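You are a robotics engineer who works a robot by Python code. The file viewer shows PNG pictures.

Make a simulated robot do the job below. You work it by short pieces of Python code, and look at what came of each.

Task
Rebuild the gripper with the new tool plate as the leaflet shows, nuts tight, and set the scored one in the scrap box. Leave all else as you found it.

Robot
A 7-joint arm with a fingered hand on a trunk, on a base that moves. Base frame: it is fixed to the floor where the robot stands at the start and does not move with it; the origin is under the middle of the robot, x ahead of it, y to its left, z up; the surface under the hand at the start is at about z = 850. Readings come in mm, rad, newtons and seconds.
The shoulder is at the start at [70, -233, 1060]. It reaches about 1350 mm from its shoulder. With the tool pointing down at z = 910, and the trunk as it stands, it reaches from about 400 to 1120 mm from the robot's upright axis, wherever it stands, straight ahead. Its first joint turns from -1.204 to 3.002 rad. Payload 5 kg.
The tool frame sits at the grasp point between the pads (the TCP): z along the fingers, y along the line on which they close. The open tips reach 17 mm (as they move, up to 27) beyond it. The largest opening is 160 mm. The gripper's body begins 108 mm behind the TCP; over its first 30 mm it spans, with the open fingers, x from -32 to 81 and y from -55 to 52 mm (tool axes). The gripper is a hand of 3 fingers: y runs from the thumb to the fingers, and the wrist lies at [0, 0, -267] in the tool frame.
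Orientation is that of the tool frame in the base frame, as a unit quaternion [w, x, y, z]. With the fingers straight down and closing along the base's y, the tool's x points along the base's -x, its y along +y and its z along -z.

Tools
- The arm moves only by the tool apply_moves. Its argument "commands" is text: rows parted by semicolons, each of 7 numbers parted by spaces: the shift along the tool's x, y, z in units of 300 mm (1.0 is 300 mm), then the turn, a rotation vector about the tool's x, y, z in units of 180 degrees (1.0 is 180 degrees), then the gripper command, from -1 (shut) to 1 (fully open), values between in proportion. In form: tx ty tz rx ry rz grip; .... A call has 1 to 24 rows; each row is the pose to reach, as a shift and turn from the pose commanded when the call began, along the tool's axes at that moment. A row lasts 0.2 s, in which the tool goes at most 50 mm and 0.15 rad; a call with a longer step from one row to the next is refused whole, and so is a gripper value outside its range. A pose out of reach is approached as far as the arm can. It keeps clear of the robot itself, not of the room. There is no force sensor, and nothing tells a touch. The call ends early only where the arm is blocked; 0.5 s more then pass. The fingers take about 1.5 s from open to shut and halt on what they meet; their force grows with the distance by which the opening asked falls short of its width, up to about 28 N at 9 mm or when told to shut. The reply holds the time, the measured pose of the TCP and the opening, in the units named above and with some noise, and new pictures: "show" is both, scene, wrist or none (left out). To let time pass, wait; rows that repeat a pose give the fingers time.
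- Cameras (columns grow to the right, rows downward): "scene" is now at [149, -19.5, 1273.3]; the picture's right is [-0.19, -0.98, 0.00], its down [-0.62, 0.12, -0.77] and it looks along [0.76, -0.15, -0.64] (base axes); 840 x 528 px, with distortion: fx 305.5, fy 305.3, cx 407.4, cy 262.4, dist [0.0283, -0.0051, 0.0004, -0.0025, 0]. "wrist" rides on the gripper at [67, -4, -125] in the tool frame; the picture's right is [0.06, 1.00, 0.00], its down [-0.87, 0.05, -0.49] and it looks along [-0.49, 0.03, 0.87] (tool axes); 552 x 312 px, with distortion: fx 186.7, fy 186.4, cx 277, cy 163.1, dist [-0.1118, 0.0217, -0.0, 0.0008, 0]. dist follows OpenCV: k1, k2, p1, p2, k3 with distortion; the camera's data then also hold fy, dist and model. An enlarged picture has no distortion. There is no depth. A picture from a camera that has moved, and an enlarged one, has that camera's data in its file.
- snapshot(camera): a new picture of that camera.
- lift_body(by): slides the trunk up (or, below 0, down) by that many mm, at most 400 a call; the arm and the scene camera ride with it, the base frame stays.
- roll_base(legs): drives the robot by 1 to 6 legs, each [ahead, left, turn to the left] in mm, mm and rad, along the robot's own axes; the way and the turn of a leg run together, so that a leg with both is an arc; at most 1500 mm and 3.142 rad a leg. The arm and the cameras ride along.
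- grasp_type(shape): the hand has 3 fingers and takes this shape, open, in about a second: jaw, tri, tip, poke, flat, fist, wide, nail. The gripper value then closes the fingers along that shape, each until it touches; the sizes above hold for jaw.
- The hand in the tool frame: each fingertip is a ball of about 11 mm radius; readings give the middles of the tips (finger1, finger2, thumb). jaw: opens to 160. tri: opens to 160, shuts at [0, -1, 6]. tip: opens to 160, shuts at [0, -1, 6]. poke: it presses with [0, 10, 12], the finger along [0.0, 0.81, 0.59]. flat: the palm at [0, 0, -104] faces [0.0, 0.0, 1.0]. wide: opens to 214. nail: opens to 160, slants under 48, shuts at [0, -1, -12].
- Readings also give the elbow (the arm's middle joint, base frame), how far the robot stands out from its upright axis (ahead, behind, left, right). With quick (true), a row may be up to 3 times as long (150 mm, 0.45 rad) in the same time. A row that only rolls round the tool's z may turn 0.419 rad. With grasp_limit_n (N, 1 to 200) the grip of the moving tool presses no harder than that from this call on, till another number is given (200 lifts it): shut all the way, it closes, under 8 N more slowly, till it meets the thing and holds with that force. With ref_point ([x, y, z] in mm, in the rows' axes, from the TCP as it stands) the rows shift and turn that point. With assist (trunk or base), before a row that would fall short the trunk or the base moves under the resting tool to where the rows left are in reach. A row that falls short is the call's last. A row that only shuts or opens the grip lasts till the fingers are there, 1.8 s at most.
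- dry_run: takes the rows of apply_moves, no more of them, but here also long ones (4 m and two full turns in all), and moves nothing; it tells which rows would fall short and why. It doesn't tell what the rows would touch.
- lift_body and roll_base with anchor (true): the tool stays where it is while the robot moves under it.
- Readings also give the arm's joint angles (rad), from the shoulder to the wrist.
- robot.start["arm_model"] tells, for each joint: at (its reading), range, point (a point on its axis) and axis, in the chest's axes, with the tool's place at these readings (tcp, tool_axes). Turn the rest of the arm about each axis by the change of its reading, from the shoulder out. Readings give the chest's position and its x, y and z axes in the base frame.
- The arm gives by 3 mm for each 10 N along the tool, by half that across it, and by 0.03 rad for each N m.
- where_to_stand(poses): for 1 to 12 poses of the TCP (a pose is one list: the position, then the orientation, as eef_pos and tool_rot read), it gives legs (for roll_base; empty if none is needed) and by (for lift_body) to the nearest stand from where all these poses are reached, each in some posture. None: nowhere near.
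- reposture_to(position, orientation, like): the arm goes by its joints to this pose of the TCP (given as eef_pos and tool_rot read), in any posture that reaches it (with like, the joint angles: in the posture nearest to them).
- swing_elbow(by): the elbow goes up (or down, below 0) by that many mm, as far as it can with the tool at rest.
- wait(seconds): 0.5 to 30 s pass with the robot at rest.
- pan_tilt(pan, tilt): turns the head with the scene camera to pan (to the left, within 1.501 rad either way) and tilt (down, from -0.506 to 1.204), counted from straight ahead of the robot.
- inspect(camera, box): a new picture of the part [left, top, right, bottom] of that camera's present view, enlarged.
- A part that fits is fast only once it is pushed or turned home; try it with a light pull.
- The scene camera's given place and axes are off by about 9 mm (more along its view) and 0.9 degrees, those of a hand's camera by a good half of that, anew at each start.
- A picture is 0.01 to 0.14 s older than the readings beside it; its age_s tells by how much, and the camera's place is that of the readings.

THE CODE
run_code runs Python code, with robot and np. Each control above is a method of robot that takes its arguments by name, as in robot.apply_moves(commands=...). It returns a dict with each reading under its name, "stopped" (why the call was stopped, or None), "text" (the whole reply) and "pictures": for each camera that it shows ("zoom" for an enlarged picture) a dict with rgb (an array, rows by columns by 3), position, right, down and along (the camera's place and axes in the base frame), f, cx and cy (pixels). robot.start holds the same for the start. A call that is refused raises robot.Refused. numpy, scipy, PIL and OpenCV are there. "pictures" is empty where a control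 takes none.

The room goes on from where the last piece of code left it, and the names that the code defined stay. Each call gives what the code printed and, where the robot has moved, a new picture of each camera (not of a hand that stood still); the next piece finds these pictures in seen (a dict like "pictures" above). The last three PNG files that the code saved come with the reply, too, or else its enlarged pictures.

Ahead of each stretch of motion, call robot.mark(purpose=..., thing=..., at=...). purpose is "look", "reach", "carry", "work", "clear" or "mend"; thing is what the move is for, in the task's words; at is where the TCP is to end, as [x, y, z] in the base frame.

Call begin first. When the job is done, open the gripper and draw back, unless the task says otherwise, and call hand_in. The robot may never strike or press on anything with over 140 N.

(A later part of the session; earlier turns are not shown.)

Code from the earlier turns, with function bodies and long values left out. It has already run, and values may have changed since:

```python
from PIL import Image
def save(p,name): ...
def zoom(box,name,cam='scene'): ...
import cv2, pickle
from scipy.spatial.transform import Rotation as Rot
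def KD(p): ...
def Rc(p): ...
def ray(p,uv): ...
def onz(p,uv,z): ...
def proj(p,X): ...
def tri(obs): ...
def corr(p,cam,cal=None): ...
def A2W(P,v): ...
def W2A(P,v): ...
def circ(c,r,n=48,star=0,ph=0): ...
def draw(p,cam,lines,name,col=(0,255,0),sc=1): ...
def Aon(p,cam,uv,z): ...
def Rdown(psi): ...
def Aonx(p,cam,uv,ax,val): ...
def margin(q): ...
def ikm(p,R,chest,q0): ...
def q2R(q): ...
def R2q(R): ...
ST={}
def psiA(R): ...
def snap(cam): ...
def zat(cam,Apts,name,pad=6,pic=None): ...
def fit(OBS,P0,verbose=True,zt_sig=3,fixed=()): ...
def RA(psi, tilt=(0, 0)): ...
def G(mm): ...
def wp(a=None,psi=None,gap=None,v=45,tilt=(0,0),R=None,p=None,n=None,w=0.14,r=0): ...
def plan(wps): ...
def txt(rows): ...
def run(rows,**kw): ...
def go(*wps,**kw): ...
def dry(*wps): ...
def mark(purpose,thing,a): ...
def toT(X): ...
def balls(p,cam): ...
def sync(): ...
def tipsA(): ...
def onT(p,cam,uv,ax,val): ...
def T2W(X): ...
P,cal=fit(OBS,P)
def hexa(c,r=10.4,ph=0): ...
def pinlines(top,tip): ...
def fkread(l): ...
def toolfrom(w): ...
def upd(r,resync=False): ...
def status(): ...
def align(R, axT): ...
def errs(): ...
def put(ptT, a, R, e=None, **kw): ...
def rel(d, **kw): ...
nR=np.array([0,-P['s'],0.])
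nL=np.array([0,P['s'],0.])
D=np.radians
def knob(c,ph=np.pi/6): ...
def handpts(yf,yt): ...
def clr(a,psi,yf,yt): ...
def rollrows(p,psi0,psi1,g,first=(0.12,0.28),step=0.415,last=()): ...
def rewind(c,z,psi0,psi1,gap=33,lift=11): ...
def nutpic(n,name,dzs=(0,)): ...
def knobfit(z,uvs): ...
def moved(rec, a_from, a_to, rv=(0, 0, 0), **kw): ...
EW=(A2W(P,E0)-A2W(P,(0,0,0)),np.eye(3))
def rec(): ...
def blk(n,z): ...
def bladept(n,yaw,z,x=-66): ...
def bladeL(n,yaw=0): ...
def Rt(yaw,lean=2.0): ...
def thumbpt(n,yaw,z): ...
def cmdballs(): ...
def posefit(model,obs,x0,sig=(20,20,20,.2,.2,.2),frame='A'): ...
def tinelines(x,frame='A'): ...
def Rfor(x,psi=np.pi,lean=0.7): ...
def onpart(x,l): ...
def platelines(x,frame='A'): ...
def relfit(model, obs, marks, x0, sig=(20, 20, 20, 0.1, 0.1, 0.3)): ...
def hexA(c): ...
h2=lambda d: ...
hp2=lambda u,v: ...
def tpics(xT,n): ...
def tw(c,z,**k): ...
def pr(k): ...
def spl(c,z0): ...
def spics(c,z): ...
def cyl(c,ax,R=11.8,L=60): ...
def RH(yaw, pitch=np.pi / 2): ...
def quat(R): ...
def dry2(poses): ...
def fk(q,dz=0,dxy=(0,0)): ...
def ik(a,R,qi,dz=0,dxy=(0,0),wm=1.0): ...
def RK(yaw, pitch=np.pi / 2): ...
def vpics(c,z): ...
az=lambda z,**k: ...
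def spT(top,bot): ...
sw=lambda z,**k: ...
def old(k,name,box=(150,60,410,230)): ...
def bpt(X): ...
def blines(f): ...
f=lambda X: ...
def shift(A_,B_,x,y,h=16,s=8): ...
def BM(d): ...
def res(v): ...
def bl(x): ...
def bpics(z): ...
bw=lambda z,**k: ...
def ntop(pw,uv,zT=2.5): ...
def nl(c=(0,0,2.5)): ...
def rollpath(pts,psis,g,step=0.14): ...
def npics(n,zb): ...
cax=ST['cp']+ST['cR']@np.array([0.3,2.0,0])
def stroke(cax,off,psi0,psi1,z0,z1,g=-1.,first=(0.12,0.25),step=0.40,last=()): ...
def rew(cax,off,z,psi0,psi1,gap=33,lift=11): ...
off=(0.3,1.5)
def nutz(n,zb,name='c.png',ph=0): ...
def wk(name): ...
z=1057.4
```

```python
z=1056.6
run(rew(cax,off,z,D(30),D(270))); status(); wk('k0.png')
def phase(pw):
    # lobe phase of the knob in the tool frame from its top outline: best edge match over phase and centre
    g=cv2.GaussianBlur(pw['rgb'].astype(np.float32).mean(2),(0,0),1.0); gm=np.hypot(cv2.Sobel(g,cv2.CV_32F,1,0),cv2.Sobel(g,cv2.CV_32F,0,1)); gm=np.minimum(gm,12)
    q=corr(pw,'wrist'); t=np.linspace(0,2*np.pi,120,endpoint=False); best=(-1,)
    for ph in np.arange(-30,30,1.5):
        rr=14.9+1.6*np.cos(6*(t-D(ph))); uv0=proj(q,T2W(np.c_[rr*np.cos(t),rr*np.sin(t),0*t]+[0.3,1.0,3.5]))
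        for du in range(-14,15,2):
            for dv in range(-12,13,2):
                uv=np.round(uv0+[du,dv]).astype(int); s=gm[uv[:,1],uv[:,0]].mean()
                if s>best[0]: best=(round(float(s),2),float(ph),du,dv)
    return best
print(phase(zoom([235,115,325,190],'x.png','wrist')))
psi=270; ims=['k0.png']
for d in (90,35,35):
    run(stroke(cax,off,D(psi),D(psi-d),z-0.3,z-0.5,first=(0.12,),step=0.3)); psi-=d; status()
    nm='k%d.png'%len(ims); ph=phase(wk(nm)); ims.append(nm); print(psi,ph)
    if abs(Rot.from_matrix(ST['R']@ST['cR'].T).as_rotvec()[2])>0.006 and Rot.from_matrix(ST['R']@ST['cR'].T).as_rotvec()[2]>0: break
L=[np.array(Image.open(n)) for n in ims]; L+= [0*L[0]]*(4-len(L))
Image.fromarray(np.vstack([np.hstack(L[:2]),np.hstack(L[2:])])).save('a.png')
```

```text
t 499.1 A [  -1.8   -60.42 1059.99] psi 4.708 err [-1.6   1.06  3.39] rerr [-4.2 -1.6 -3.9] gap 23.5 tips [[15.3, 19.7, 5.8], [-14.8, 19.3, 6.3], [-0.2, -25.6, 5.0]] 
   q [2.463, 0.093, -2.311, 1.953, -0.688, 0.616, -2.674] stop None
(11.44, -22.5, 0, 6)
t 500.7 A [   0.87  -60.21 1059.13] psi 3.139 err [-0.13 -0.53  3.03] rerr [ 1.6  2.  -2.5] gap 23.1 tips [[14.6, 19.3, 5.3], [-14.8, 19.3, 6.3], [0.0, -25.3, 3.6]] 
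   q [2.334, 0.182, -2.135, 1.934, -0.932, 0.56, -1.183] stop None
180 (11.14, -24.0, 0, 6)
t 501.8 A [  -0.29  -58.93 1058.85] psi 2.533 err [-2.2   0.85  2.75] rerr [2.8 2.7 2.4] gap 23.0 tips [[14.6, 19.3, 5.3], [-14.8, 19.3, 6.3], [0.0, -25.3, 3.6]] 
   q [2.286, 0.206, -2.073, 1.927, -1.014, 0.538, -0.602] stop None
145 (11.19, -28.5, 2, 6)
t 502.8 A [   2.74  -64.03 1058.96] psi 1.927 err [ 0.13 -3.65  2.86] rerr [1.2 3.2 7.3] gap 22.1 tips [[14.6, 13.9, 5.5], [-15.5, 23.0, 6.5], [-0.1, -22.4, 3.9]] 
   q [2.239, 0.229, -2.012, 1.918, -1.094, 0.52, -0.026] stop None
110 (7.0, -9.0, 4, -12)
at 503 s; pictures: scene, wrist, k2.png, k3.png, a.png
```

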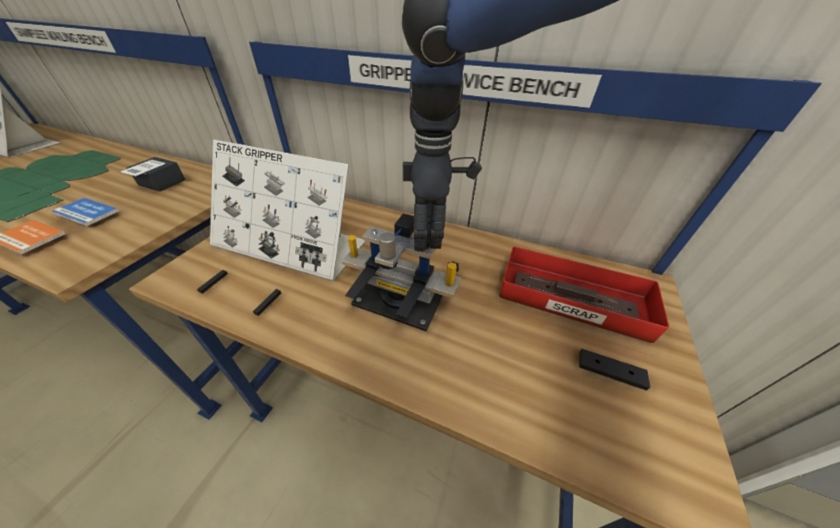

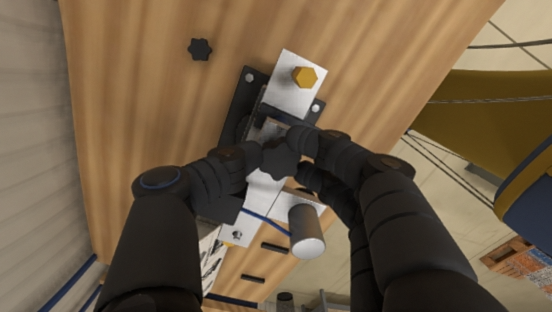

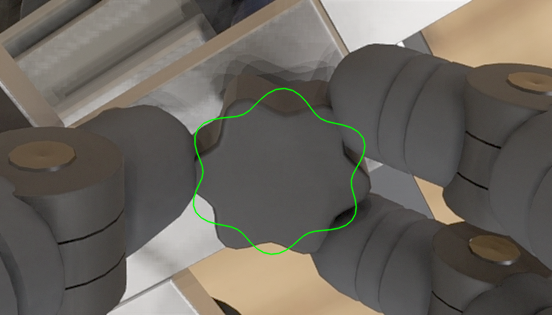

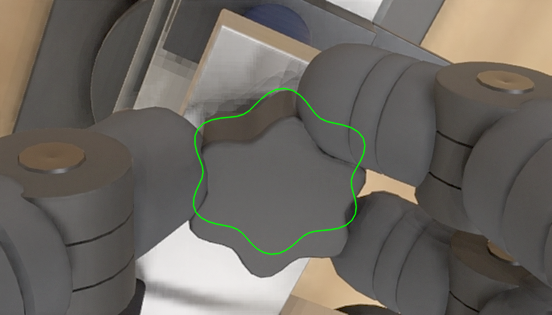

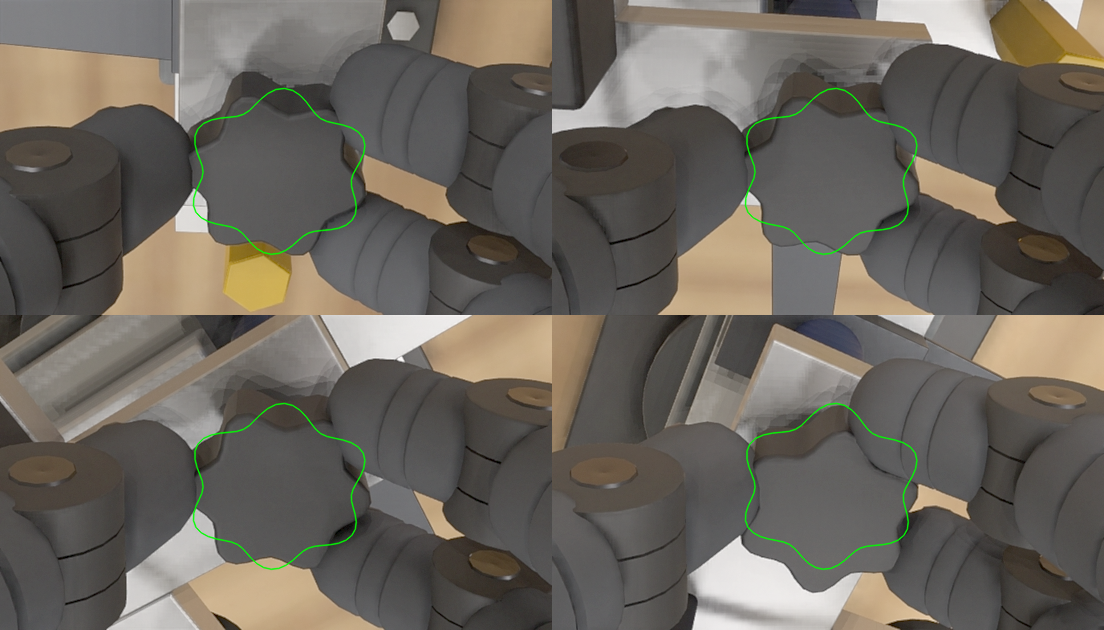

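```python
from scipy.ndimage import map_coordinates as mc
def phase(pw,zT=3.8):
    g=cv2.GaussianBlur(pw['rgb'].astype(np.float32).mean(2),(0,0),1.0); gm=np.hypot(cv2.Sobel(g,cv2.CV_32F,1,0),cv2.Sobel(g,cv2.CV_32F,0,1)); gm=np.minimum(gm,10)
    q=corr(pw,'wrist'); t=np.linspace(0,2*np.pi,120,endpoint=False); best=(-1,)
    du,dv=np.meshgrid(np.arange(-24,25,1.),np.arange(-28,33,1.)); du=du.ravel(); dv=dv.ravel()
    for ph in np.arange(-30,30,1.):
        rr=14.9+1.6*np.cos(6*(t-D(ph))); uv0=proj(q,T2W(np.c_[rr*np.cos(t),rr*np.sin(t),0*t]+[0.3,1.0,zT]))
        s=mc(gm,[uv0[None,:,1]+dv[:,None],uv0[None,:,0]+du[:,None]],order=1).mean(1); i=s.argmax()
        if s[i]>best[0]: best=(s[i],ph,du[i],dv[i],uv0+[du[i],dv[i]])
    return best
def look(name):
    pw=zoom([235,115,325,190],name,'wrist'); b=phase(pw); im=np.clip((pw['rgb']/255.)**0.6*255,0,255).astype(np.uint8)
    for u,v in b[4][::2]: cv2.circle(im,(int(round(u)),int(round(v))),1,(0,255,0),-1)
    Image.fromarray(im).save(name)
    tz=Rot.from_matrix(ST['R']@ST['cR'].T).as_rotvec()[2]*1000
    print('psi %.1f  score %.1f ph %d shift %d %d  world phase %.1f  rz %.1f'%(np.degrees(psiA(ST['R'])),b[0],b[1],b[2],b[3],(np.degrees(psiA(ST['R']))-180-b[1])%60,tz))
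def sheet(ims,name='a.png'):
    L=[np.array(Image.open(n)) for n in ims]; L+= [0*L[0]]*(len(L)%2)
    Image.fromarray(np.vstack([np.hstack(L[i:i+2]) for i in range(0,len(L),2)])).save(name)
look('k0.png'); ims=['k0.png']
for d in (12,12):
    run(stroke(cax,off,D(psi),D(psi-d),z-0.5,z-0.5,first=(0.1,),step=0.3)); psi-=d; status()
    nm='k%d.png'%len(ims); look(nm); ims.append(nm)
sheet(ims)
```

```text
psi 110.4  score 9.7 ph 5 shift 4 29  world phase 45.4  rz 7.3
t 503.8 A [   2.84  -63.48 1057.31] psi 1.723 err [ 0.09 -2.81  1.21] rerr [-1.  -2.1 12.6] gap 22.4 tips [[15.1, 12.9, 4.7], [-15.2, 23.1, 6.4], [-0.1, -22.4, 3.9]] 
   q [2.222, 0.237, -1.988, 1.92, -1.126, 0.504, 0.171] stop None
psi 98.7  score 9.7 ph 2 shift 3 31  world phase 36.7  rz 12.6
t 504.6 A [   0.23  -65.7  1056.19] psi 1.511 err [-2.59 -4.71  0.09] rerr [-4.6 -0.2 10.4] gap 22.5 tips [[14.6, 11.1, 4.4], [-14.9, 25.3, 7.2], [-0.1, -22.4, 3.9]] 
   q [2.211, 0.239, -1.976, 1.916, -1.143, 0.503, 0.379] stop None
psi 86.6  score 8.1 ph -9 shift 8 32  world phase 35.6  rz 10.4
at 505 s; pictures: scene, wrist, k1.png, k2.png, a.png
```

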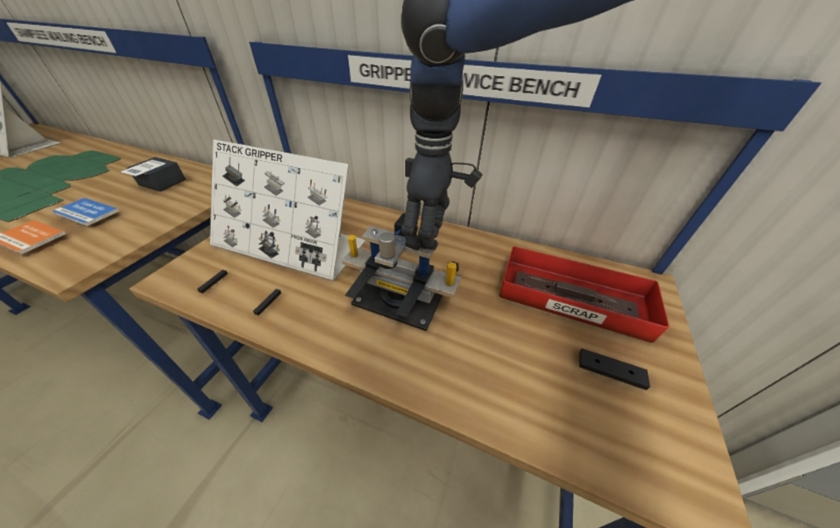

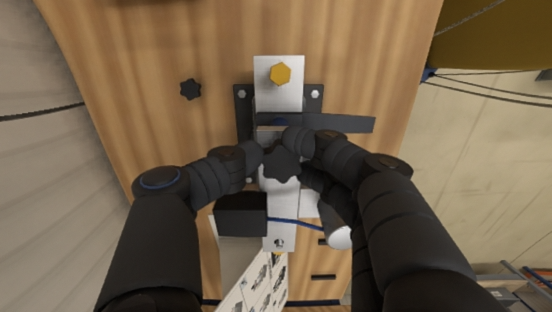

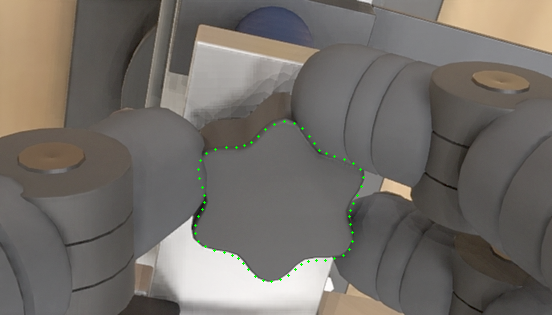

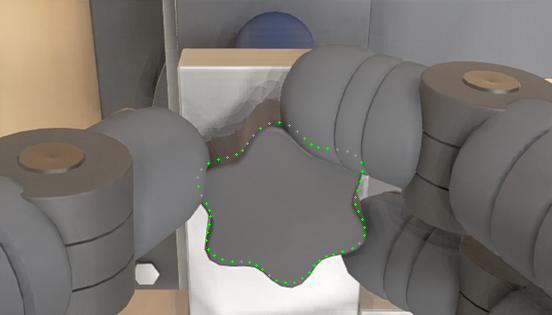

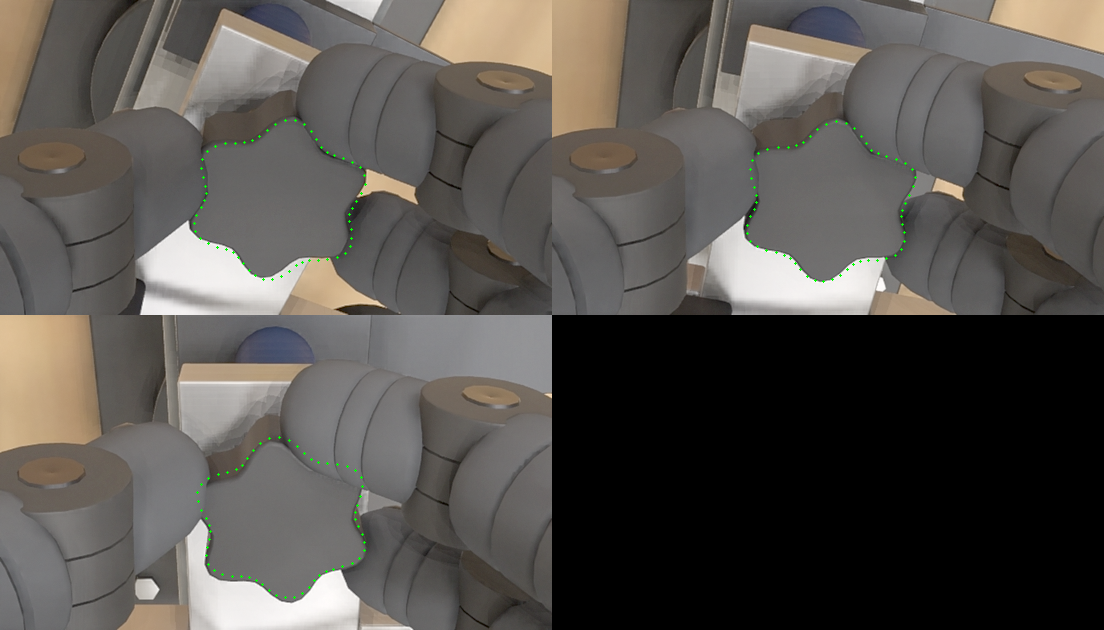

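```python
mark('clear','right nut',[5,-65,1105])
c_=W2A(P,ST['cp'])
go(wp(c_,D(psi+4),gap=42,n=1),wp(n=1),wp(c_+[0,-2,22],v=15,r=5),wp([20,-80,1105],D(95),v=30,r=15))
npn=np.array([140.3,-94.8,874.6])
mark('reach','left nut',npn)
W=[wp([135,-100,1075],D(115),v=45,r=40),wp(npn+[0,0,55],D(135),gap=42,v=35),wp(npn+[0,0,42],n=1)]
dry(*W); go(*W)
ps=nutz(nR,1031.3,ph=D(36))
pw=zoom([235,95,325,170],'a.png','wrist')
zT=toT(A2W(P,[140,-95,873.7]))[2]; b=phase(pw,zT); print(b[:4],zT)
im=np.clip((pw['rgb']/255.)**0.6*255,0,255).astype(np.uint8)
for u,v in b[4][::2]: cv2.circle(im,(int(round(u)),int(round(v))),1,(0,255,0),-1)
Image.fromarray(im).save('a.png'); print(Aon(pw,'wrist',b[4].mean(0),873.7))
```

```text
t 506.8 A [  20.    -78.31 1106.77] psi 1.653 err [0.   1.69 1.77] rerr [-0.  -2.5 -4.7] gap 42.2 tips [[15.1, 30.9, 6.2], [-15.0, 32.6, 6.7], [0.2, -33.3, 4.8]] 
   q [2.281, 0.269, -1.99, 1.887, -1.157, 0.578, 0.176] stop None
9 rows
every row is in reach
fingertips at the last pose, as now bent (base frame): [[594.0, -30.0, 912.0], [577.0, -5.0, 912.0], [640.0, 16.0, 913.0]]
t 509.1 A [139.07 -92.43 918.74] psi 2.352 err [-1.23  2.37  2.14] rerr [ 2.3 -1.3 -4. ] gap 42.2 tips [[15.1, 30.9, 6.2], [-15.0, 32.6, 6.7], [0.2, -33.3, 4.8]] 
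   q [2.059, 0.229, -2.204, 1.702, -1.007, 0.4, -0.681] stop None
(np.float32(9.452118), np.float64(-6.0), np.float64(-4.0), np.float64(-16.0)) 45.03266076988571
[142.39 -95.33 873.7 ]
at 509 s; pictures: scene, wrist, b.png, c.png, a.png
```

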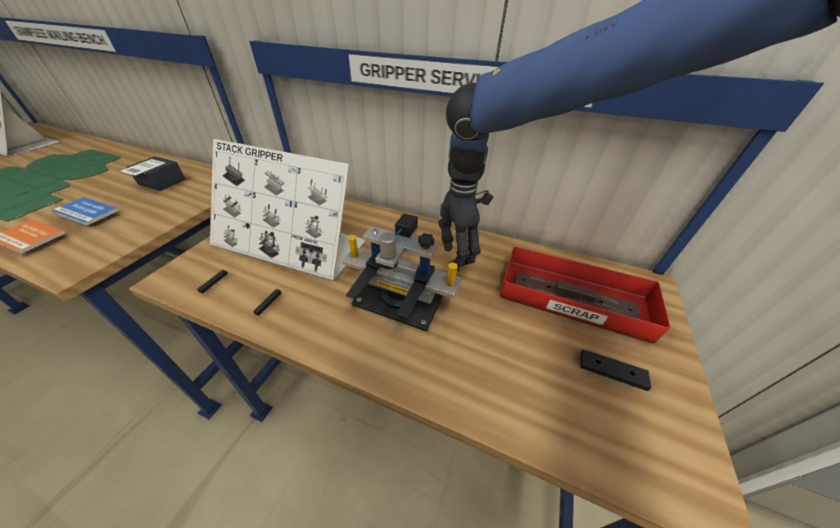

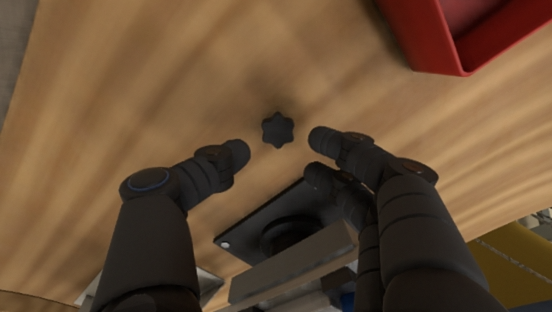

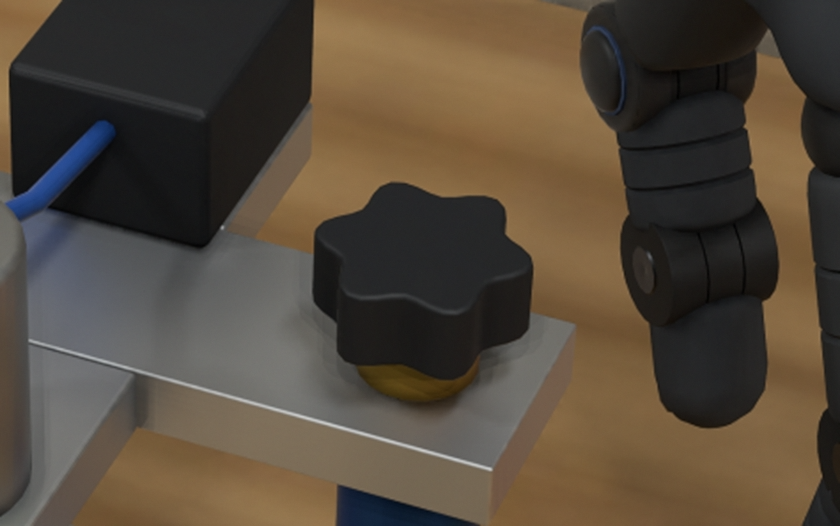

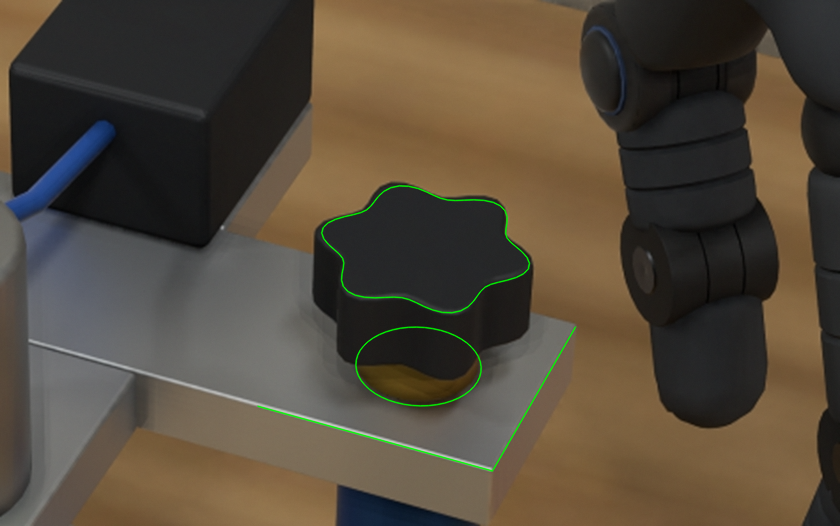

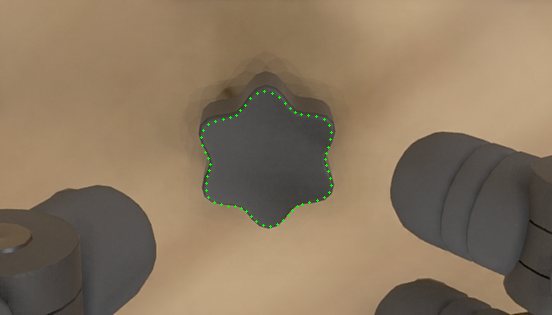

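```python
npn=np.array([142.8,-95.2,874.6])
go(wp(npn+[0,0,8],D(141),v=20),wp(npn,n=2))
look('k0.png')
go(wp(gap=0,n=1),wp(n=1),grasp_limit_n=18)
mark('carry','left nut',[0,60,1065])
go(wp(npn+[0,0,5],n=1),wp(npn+[0,0,20],n=2))
look('k1.png'); sheet(['k0.png','k1.png'])
```

```text
t 510.1 A [141.65 -94.52 877.45] psi 2.459 err [-1.15  0.68  2.85] rerr [ 3.6  2.  -2. ] gap 42.2 tips [[15.1, 30.9, 6.2], [-15.0, 32.6, 6.7], [0.2, -33.3, 4.8]] 
   q [2.014, 0.222, -2.234, 1.689, -0.969, 0.363, -0.789] stop None
psi 140.9  score 9.6 ph 1 shift -3 -3  world phase 19.9  rz -2.0
t 511.6 A [141.81 -94.48 877.53] psi 2.458 err [-0.99  0.72  2.93] rerr [ 3.6  1.6 -2.4] gap 22.6 tips [[14.9, 23.1, 7.1], [-15.2, 20.5, 6.6], [-0.1, -23.3, 5.3]] 
   q [2.014, 0.222, -2.234, 1.689, -0.969, 0.363, -0.789] stop None
t 512.7 A [143.22 -94.17 897.17] psi 2.460 err [0.42 1.03 2.57] rerr [ 2.7  3.  -1.1] gap 22.8 tips [[14.7, 23.1, 6.3], [-15.1, 19.6, 6.3], [-0.1, -23.3, 5.3]] 
   q [2.037, 0.227, -2.224, 1.691, -0.984, 0.386, -0.794] stop None
psi 140.9  score 9.5 ph 0 shift 7 -2  world phase 20.9  rz -1.1
at 513 s; pictures: scene, wrist, k0.png, k1.png, a.png
```

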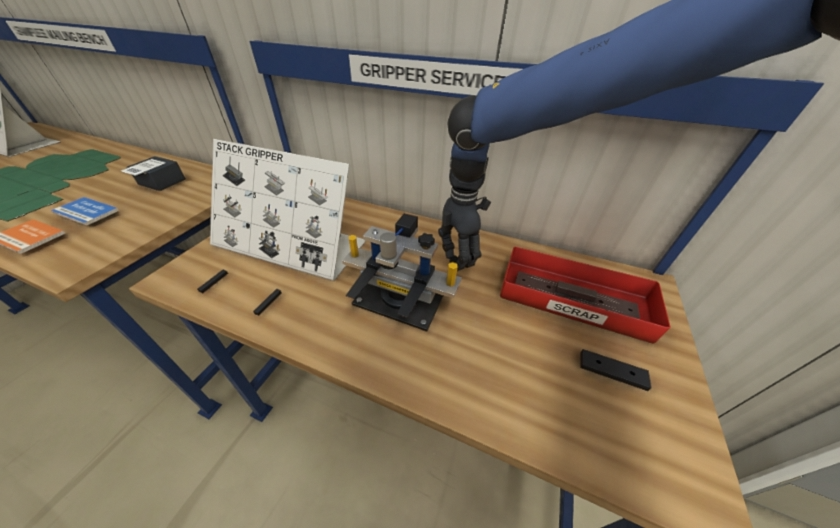

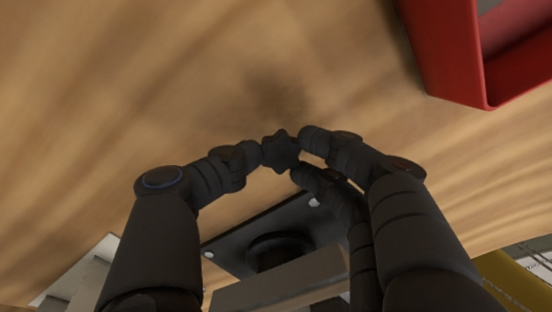

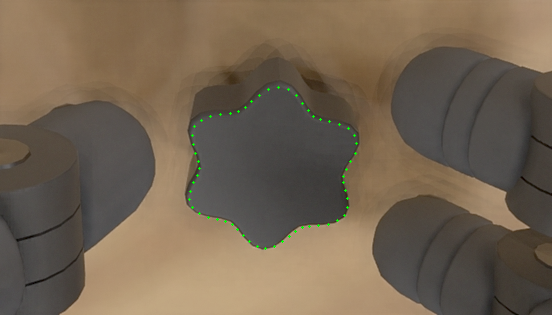

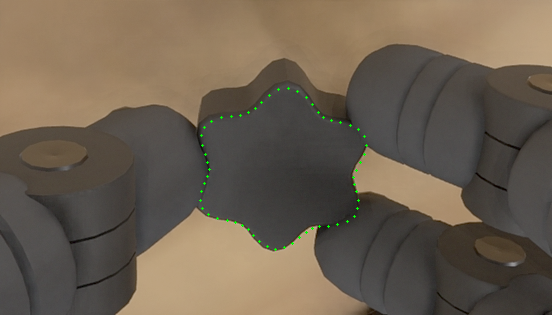

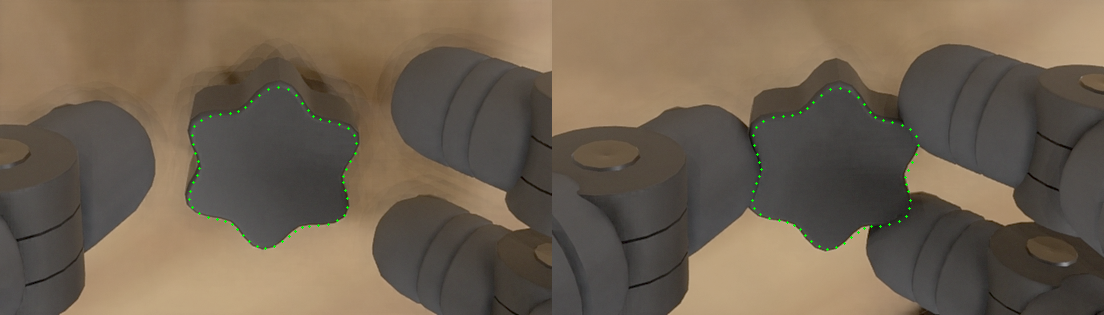

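```python
nb=np.array([0.7,2.3,27.3])
w1=put(nb,nL+[0,-0.5,1045],RA(D(150)),EW); a1=W2A(P,w1['p']); print(a1)
W=[wp(npn+[0,10,110],v=35,r=35),wp([115,20,1100],D(148),v=40,r=40),wp(a1+[14,2,28],R=w1['R'],v=35,r=12),wp(a1+[0,0,8],n=2),wp(a1,n=2)]
dry(*W); go(*W)
pw,ps=npics(nL,1045)
```

```text
[   1.54   61.92 1070.7 ]
15 rows
every row is in reach
fingertips at the last pose, as now bent (base frame): [[508.0, 157.0, 1066.0], [489.0, 180.0, 1066.0], [529.0, 200.0, 1067.0]]
t 516.1 A [   3.04   62.64 1072.05] psi 2.615 err [1.49 0.72 1.35] rerr [-3.1  4.1 -2.6] gap 21.9 tips [[14.7, 23.1, 6.3], [-15.1, 19.6, 6.3], [-0.1, -23.3, 5.3]] 
   q [2.231, 0.017, -2.0, 1.686, -1.084, 0.609, -0.705] stop None
at 516 s; pictures: scene, wrist, b.png, c.png, a.png
```

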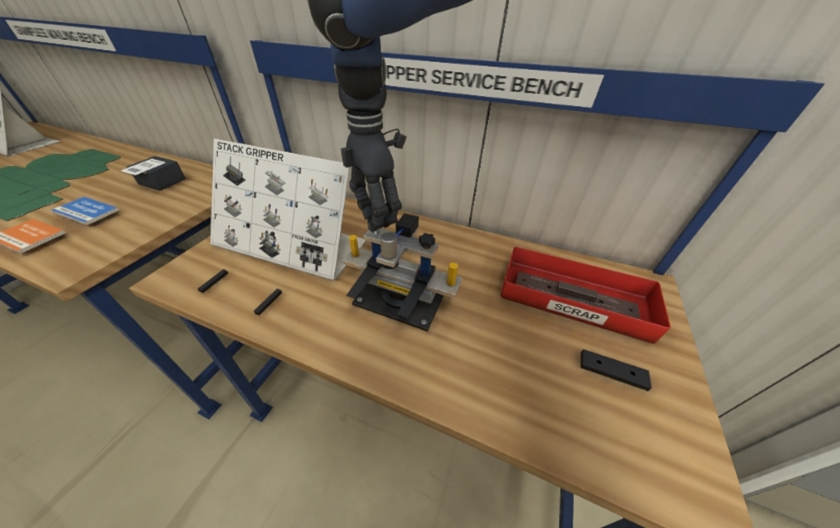

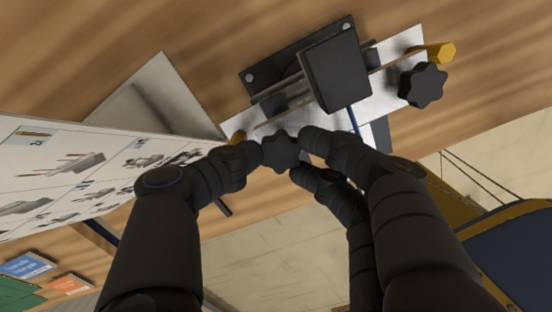

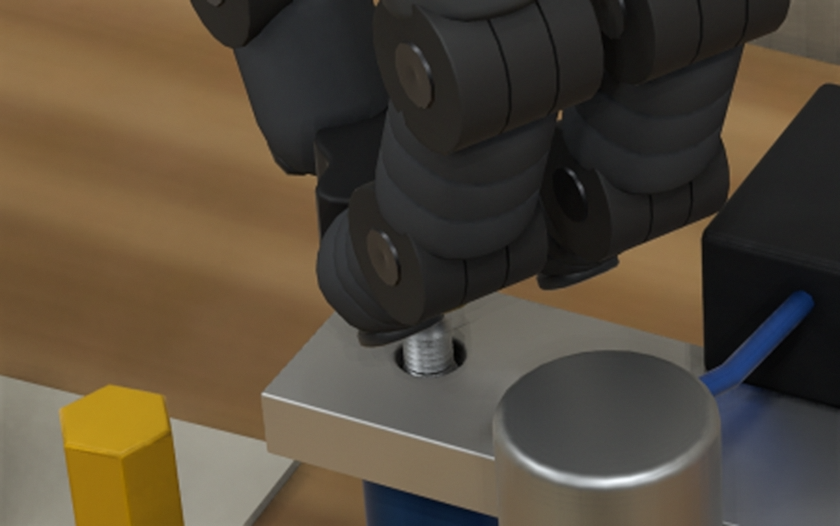

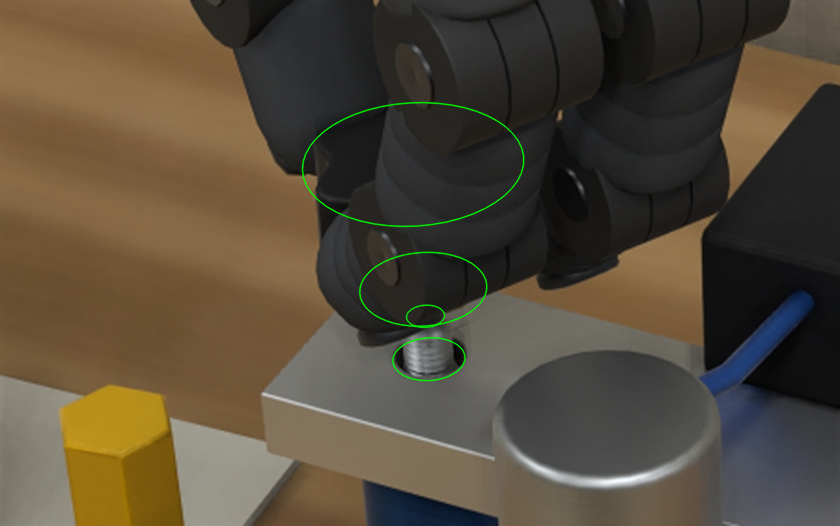

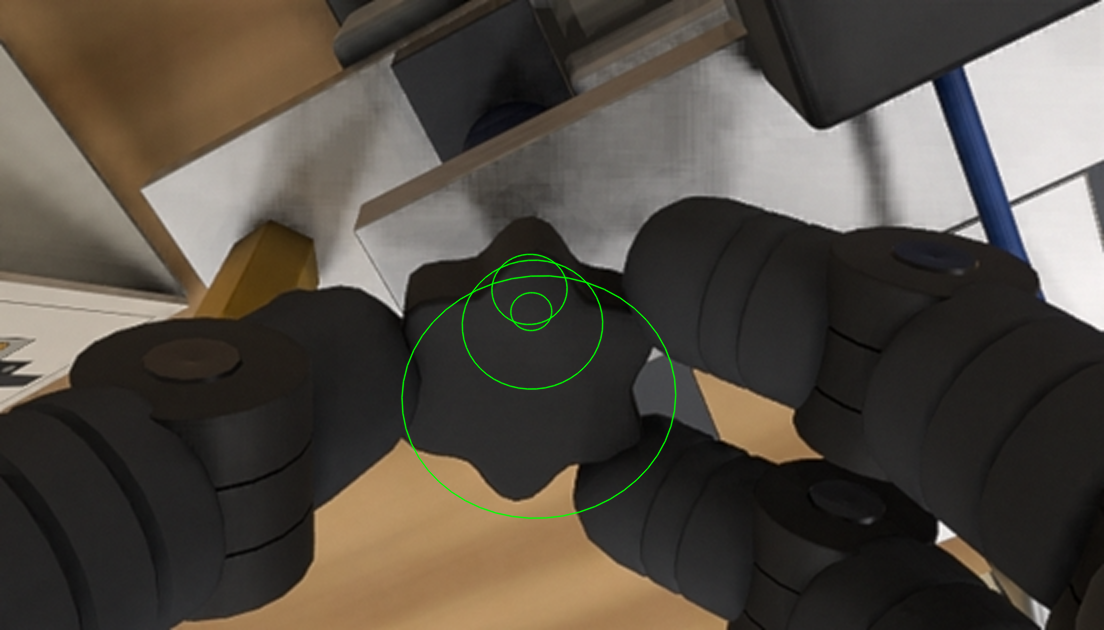

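```python
cw=Aon(pw,'wrist',hp2(356,231),1031.3); cs=Aon(ps,'scene',(263,394),1031.3); hs=Aon(ps,'scene',(431,356),1031.3); st=Aon(ps,'scene',(428,356),1031.3)
print('corner wrist',cw,'front corner scene',cs,'hole',hs,'stud',st)
ctrue=hs+[19.6,19.7,0]
pz=zoom([235,115,325,190],'a.png','wrist'); b=phase(pz); kc=Aon(pz,'wrist',b[4].mean(0),1068.5); print(b[:4],kc)
print('nut - stud',kc-(cw-ctrue)-np.r_[st[:2],0])
pz2=zoom([385,55,455,115],'a.png','wrist'); draw(pz2,'wrist',[A2W(P,circ(nR+[0,0,1054.9],16.5))],'a.png',sc=2)
```

```text
corner wrist [  19.98   78.98 1031.3 ] front corner scene [ -18.88   79.64 1031.3 ] hole [   0.78   60.03 1031.3 ] stud [   0.59   60.47 1031.3 ]
(np.float32(9.526886), np.float64(0.0), np.float64(5.0), np.float64(-3.0)) [   3.38   60.31 1068.5 ]
nut - stud [   3.2     0.58 1068.5 ]
at 516 s; pictures: a.png
```

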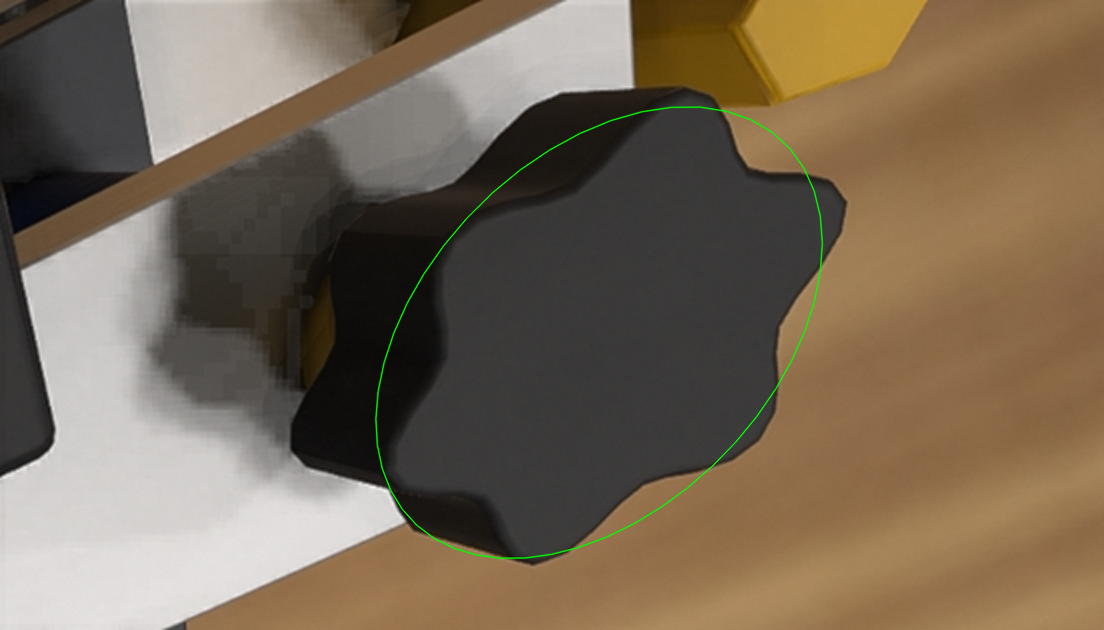

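```python
a2=a1+[-3.0,-0.4,-3.5]
go(wp(a2,n=2))
pw,ps=npics(nL,1041.5)
pz=zoom([235,115,325,190],'x.png','wrist'); b=phase(pz); kc=Aon(pz,'wrist',b[4].mean(0),W2A(P,ST['p'])[2]-3.6); print(b[:4],kc)
draw(pw,'wrist',[A2W(P,[ctrue+[0,-30,0],ctrue,ctrue+[-20,0,0]]),A2W(P,circ(np.r_[st[:2],1065.1],16.5))],'a.png',sc=2)
```

```text
t 516.8 A [  -1.39   63.67 1068.55] psi 2.615 err [0.07 2.15 1.35] rerr [-2.   1.9 -3.4] gap 21.9 tips [[14.7, 23.1, 6.3], [-15.1, 19.6, 6.3], [-0.1, -23.3, 5.3]] 
   q [2.229, 0.019, -1.997, 1.695, -1.084, 0.6, -0.698] stop None
(np.float32(9.513783), np.float64(0.0), np.float64(6.0), np.float64(-3.0)) [  -1.15   61.19 1064.95]
at 517 s; pictures: scene, wrist, c.png, x.png, a.png
```

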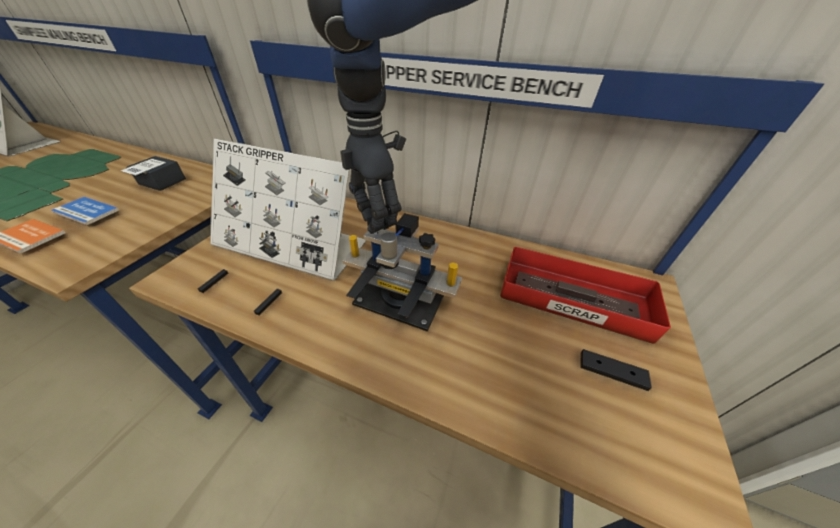

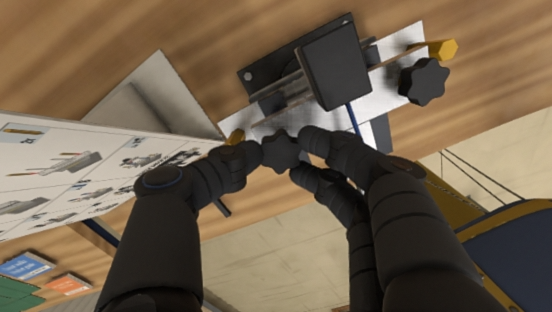

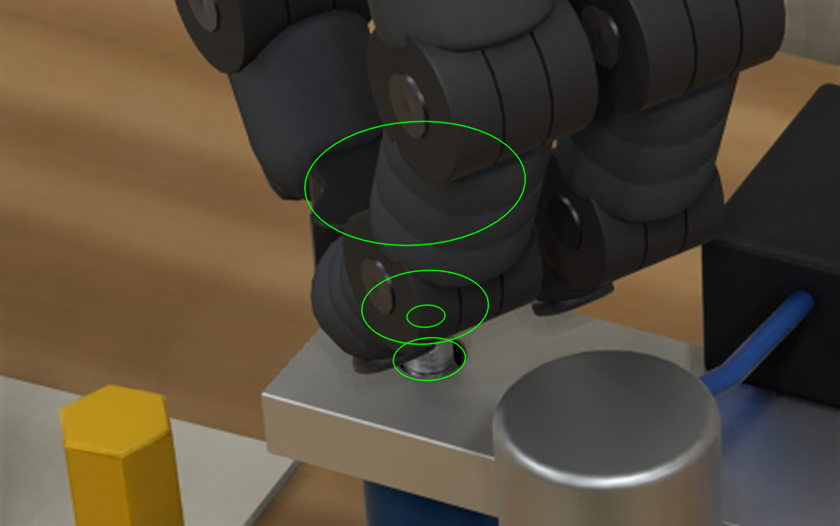

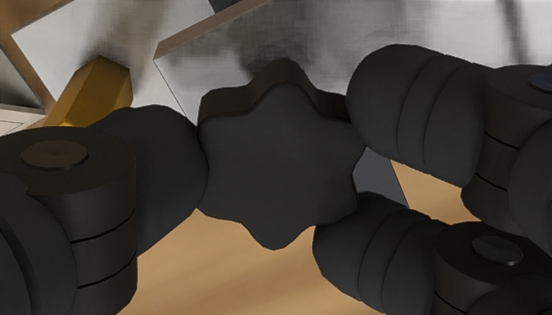

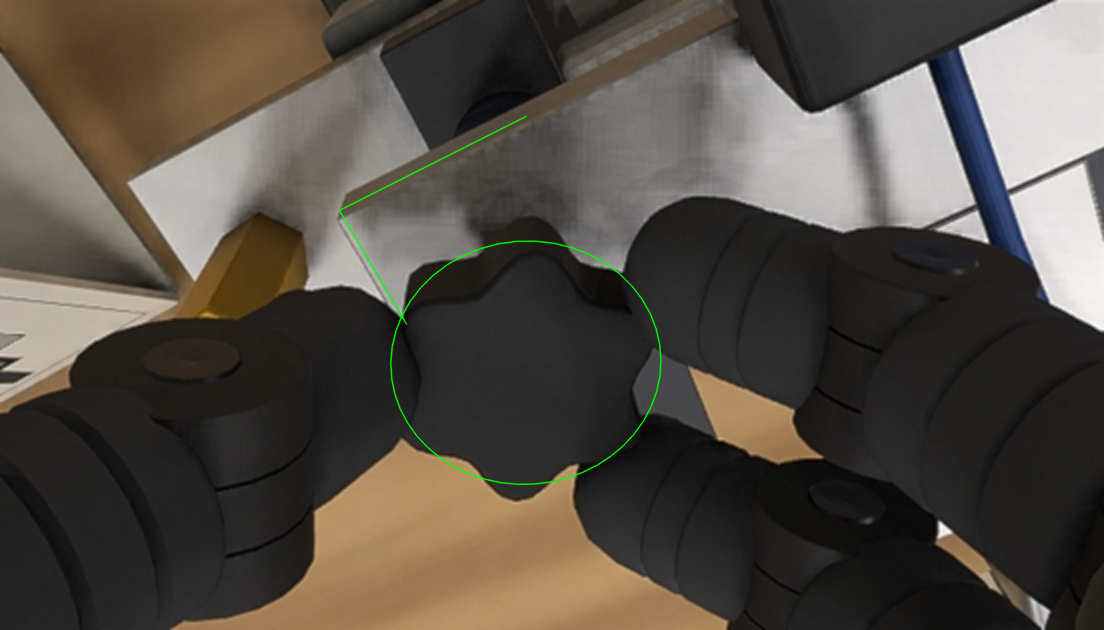

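```python
go(wp(a2+[0,0,-5.6],n=2))
mark('work','left nut',[0,60,1057])
caxL=ST['cp']+ST['cR']@np.array([0.8,2.2,0]); print(W2A(P,caxL))
cEnd=A2W(P,nL+[0.9,-0.2,0])
rows=stroke(caxL,(0.8,2.2),D(150),D(-30),1060.6,1059.8,step=0.3)
rows=[(p+np.r_[(cEnd-caxL)[:2],0]*min(1,(i+1)/8),R,g) for i,(p,R,g) in enumerate(rows)]
run(rows); status()
ps=nutz(nL,1036.7,ph=D(30)); look('a.png')
```

```text
t 517.4 A [  -0.99   60.48 1063.95] psi 2.614 err [ 0.47 -1.04  2.35] rerr [-2.7  0.6 -4. ] gap 21.8 tips [[14.7, 23.1, 6.3], [-14.5, 18.8, 5.5], [-0.1, -23.3, 5.3]] 
   q [2.222, 0.019, -1.998, 1.698, -1.082, 0.593, -0.695] stop None
[  -1.86   59.21 1061.6 ]
t 520.2 A [  -0.15   58.58 1063.33] psi -0.521 err [-0.64  1.01  3.53] rerr [ 2.8 -5.3  2.4] gap 21.5 tips [[14.7, 23.1, 6.3], [-15.6, 17.8, 5.7], [-0.1, -23.3, 5.3]] 
   q [2.143, 0.058, -1.897, 1.695, -1.206, 0.524, 2.398] stop None
psi -29.9  score 9.7 ph 0 shift 5 -2  world phase 30.1  rz 2.4
at 520 s; pictures: scene, wrist, b.png, c.png, a.png
```

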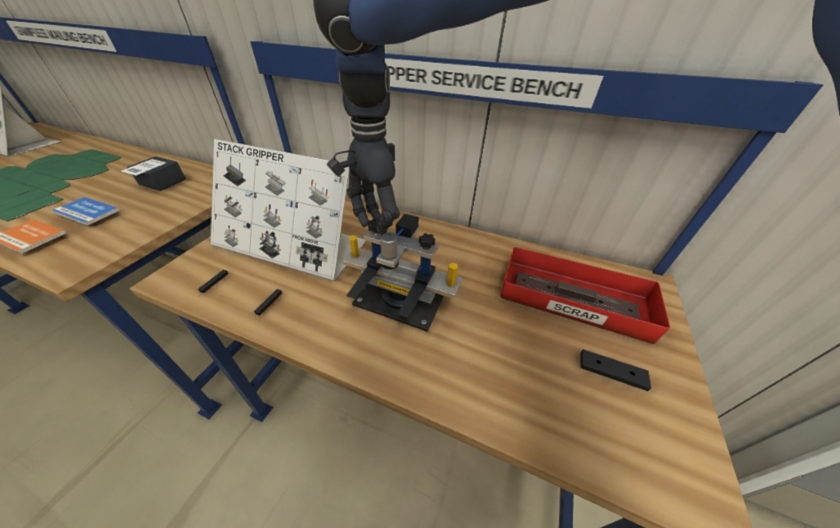

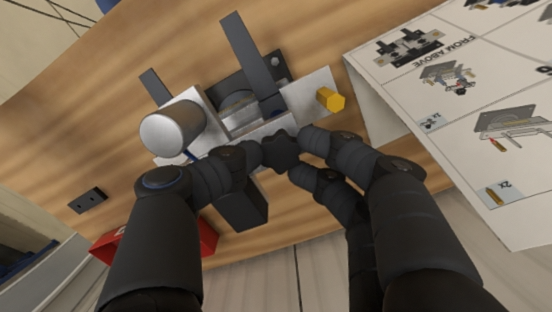

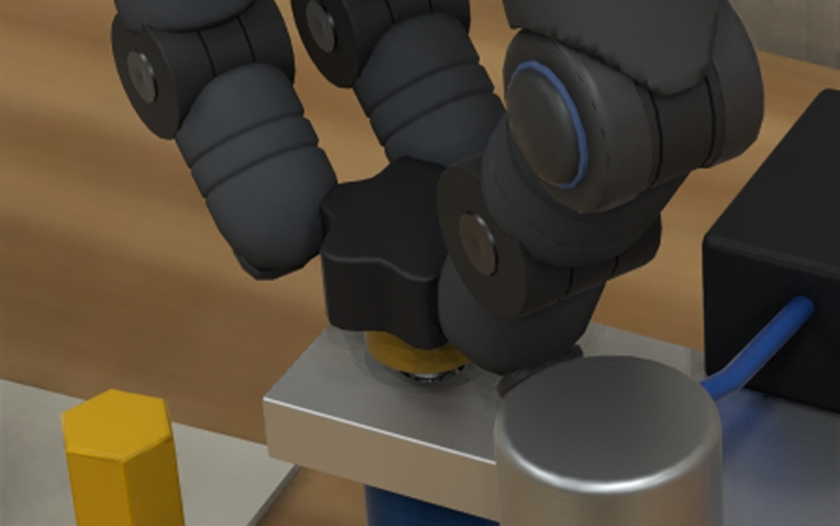

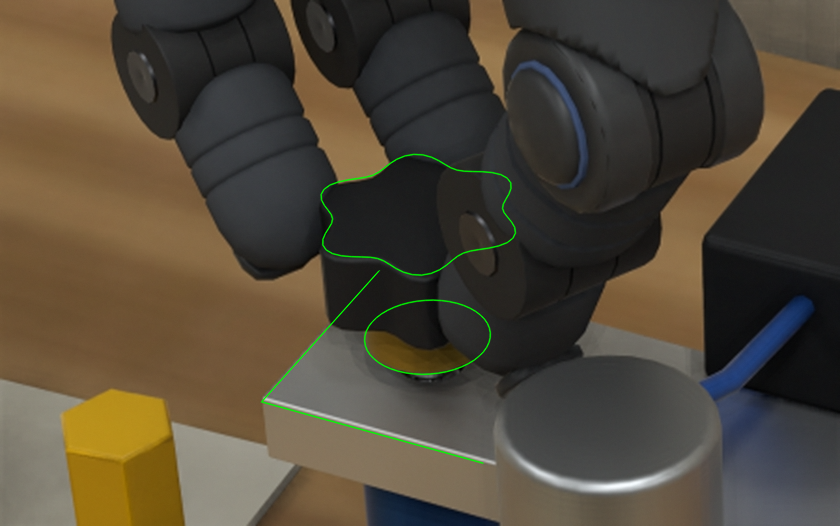

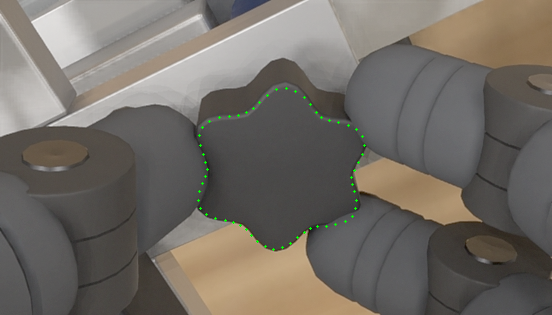

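```python
caxL=A2W(P,[0.3,59.7,0]); off=(0.3,1.5)
for k in range(3):
    z=1061.3-0.72*k
    run(rew(caxL,off,z,D(-30),D(150))+stroke(caxL,off,D(150),D(-30),z-0.3,z-1.0,step=0.41),grasp_limit_n=200); status(); look('k%d.png'%k)
    ps=nutz(nL,1036.5-0.72*(k+1),name='abc'[k]+'1.png',ph=D(30))
    if k==0: im0=None
Image.fromarray(np.hstack([np.array(Image.open(c+'1.png'))[100:500,240:580] for c in 'abc'])).save('a.png')
```

```text
t 526.7 A [  -1.93   56.67 1060.99] psi -0.532 err [-1.74 -1.58  0.69] rerr [ 0.1  1.8 -8. ] gap 23.7 tips [[15.0, 21.5, 5.7], [-14.4, 21.5, 5.2], [0.0, -21.8, 4.6]] 
   q [2.112, 0.061, -1.861, 1.686, -1.255, 0.504, 2.393] stop None
psi -30.5  score 9.8 ph 0 shift 8 9  world phase 29.5  rz -8.0
t 533.2 A [  -2.46   57.67 1061.48] psi -0.529 err [-2.27 -0.58  1.9 ] rerr [-0.8  0.7 -5.4] gap 22.9 tips [[14.7, 21.4, 5.3], [-14.6, 21.5, 5.9], [0.0, -21.8, 4.6]] 
   q [2.119, 0.058, -1.869, 1.686, -1.244, 0.51, 2.395] stop None
psi -30.3  score 9.6 ph 0 shift 6 10  world phase 29.7  rz -5.4
t 539.8 A [  -0.24   57.7  1060.32] psi -0.529 err [-0.05 -0.55  1.46] rerr [ 0.2 -2.2 -5.6] gap 23.9 tips [[14.2, 22.3, 5.6], [-14.6, 21.5, 5.9], [0.0, -21.8, 4.6]] 
   q [2.124, 0.058, -1.876, 1.691, -1.236, 0.51, 2.4] stop None
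psi -30.3  score 9.8 ph 0 shift 6 9  world phase 29.7  rz -5.6
at 540 s; pictures: scene, wrist, b.png, c1.png, a.png
```

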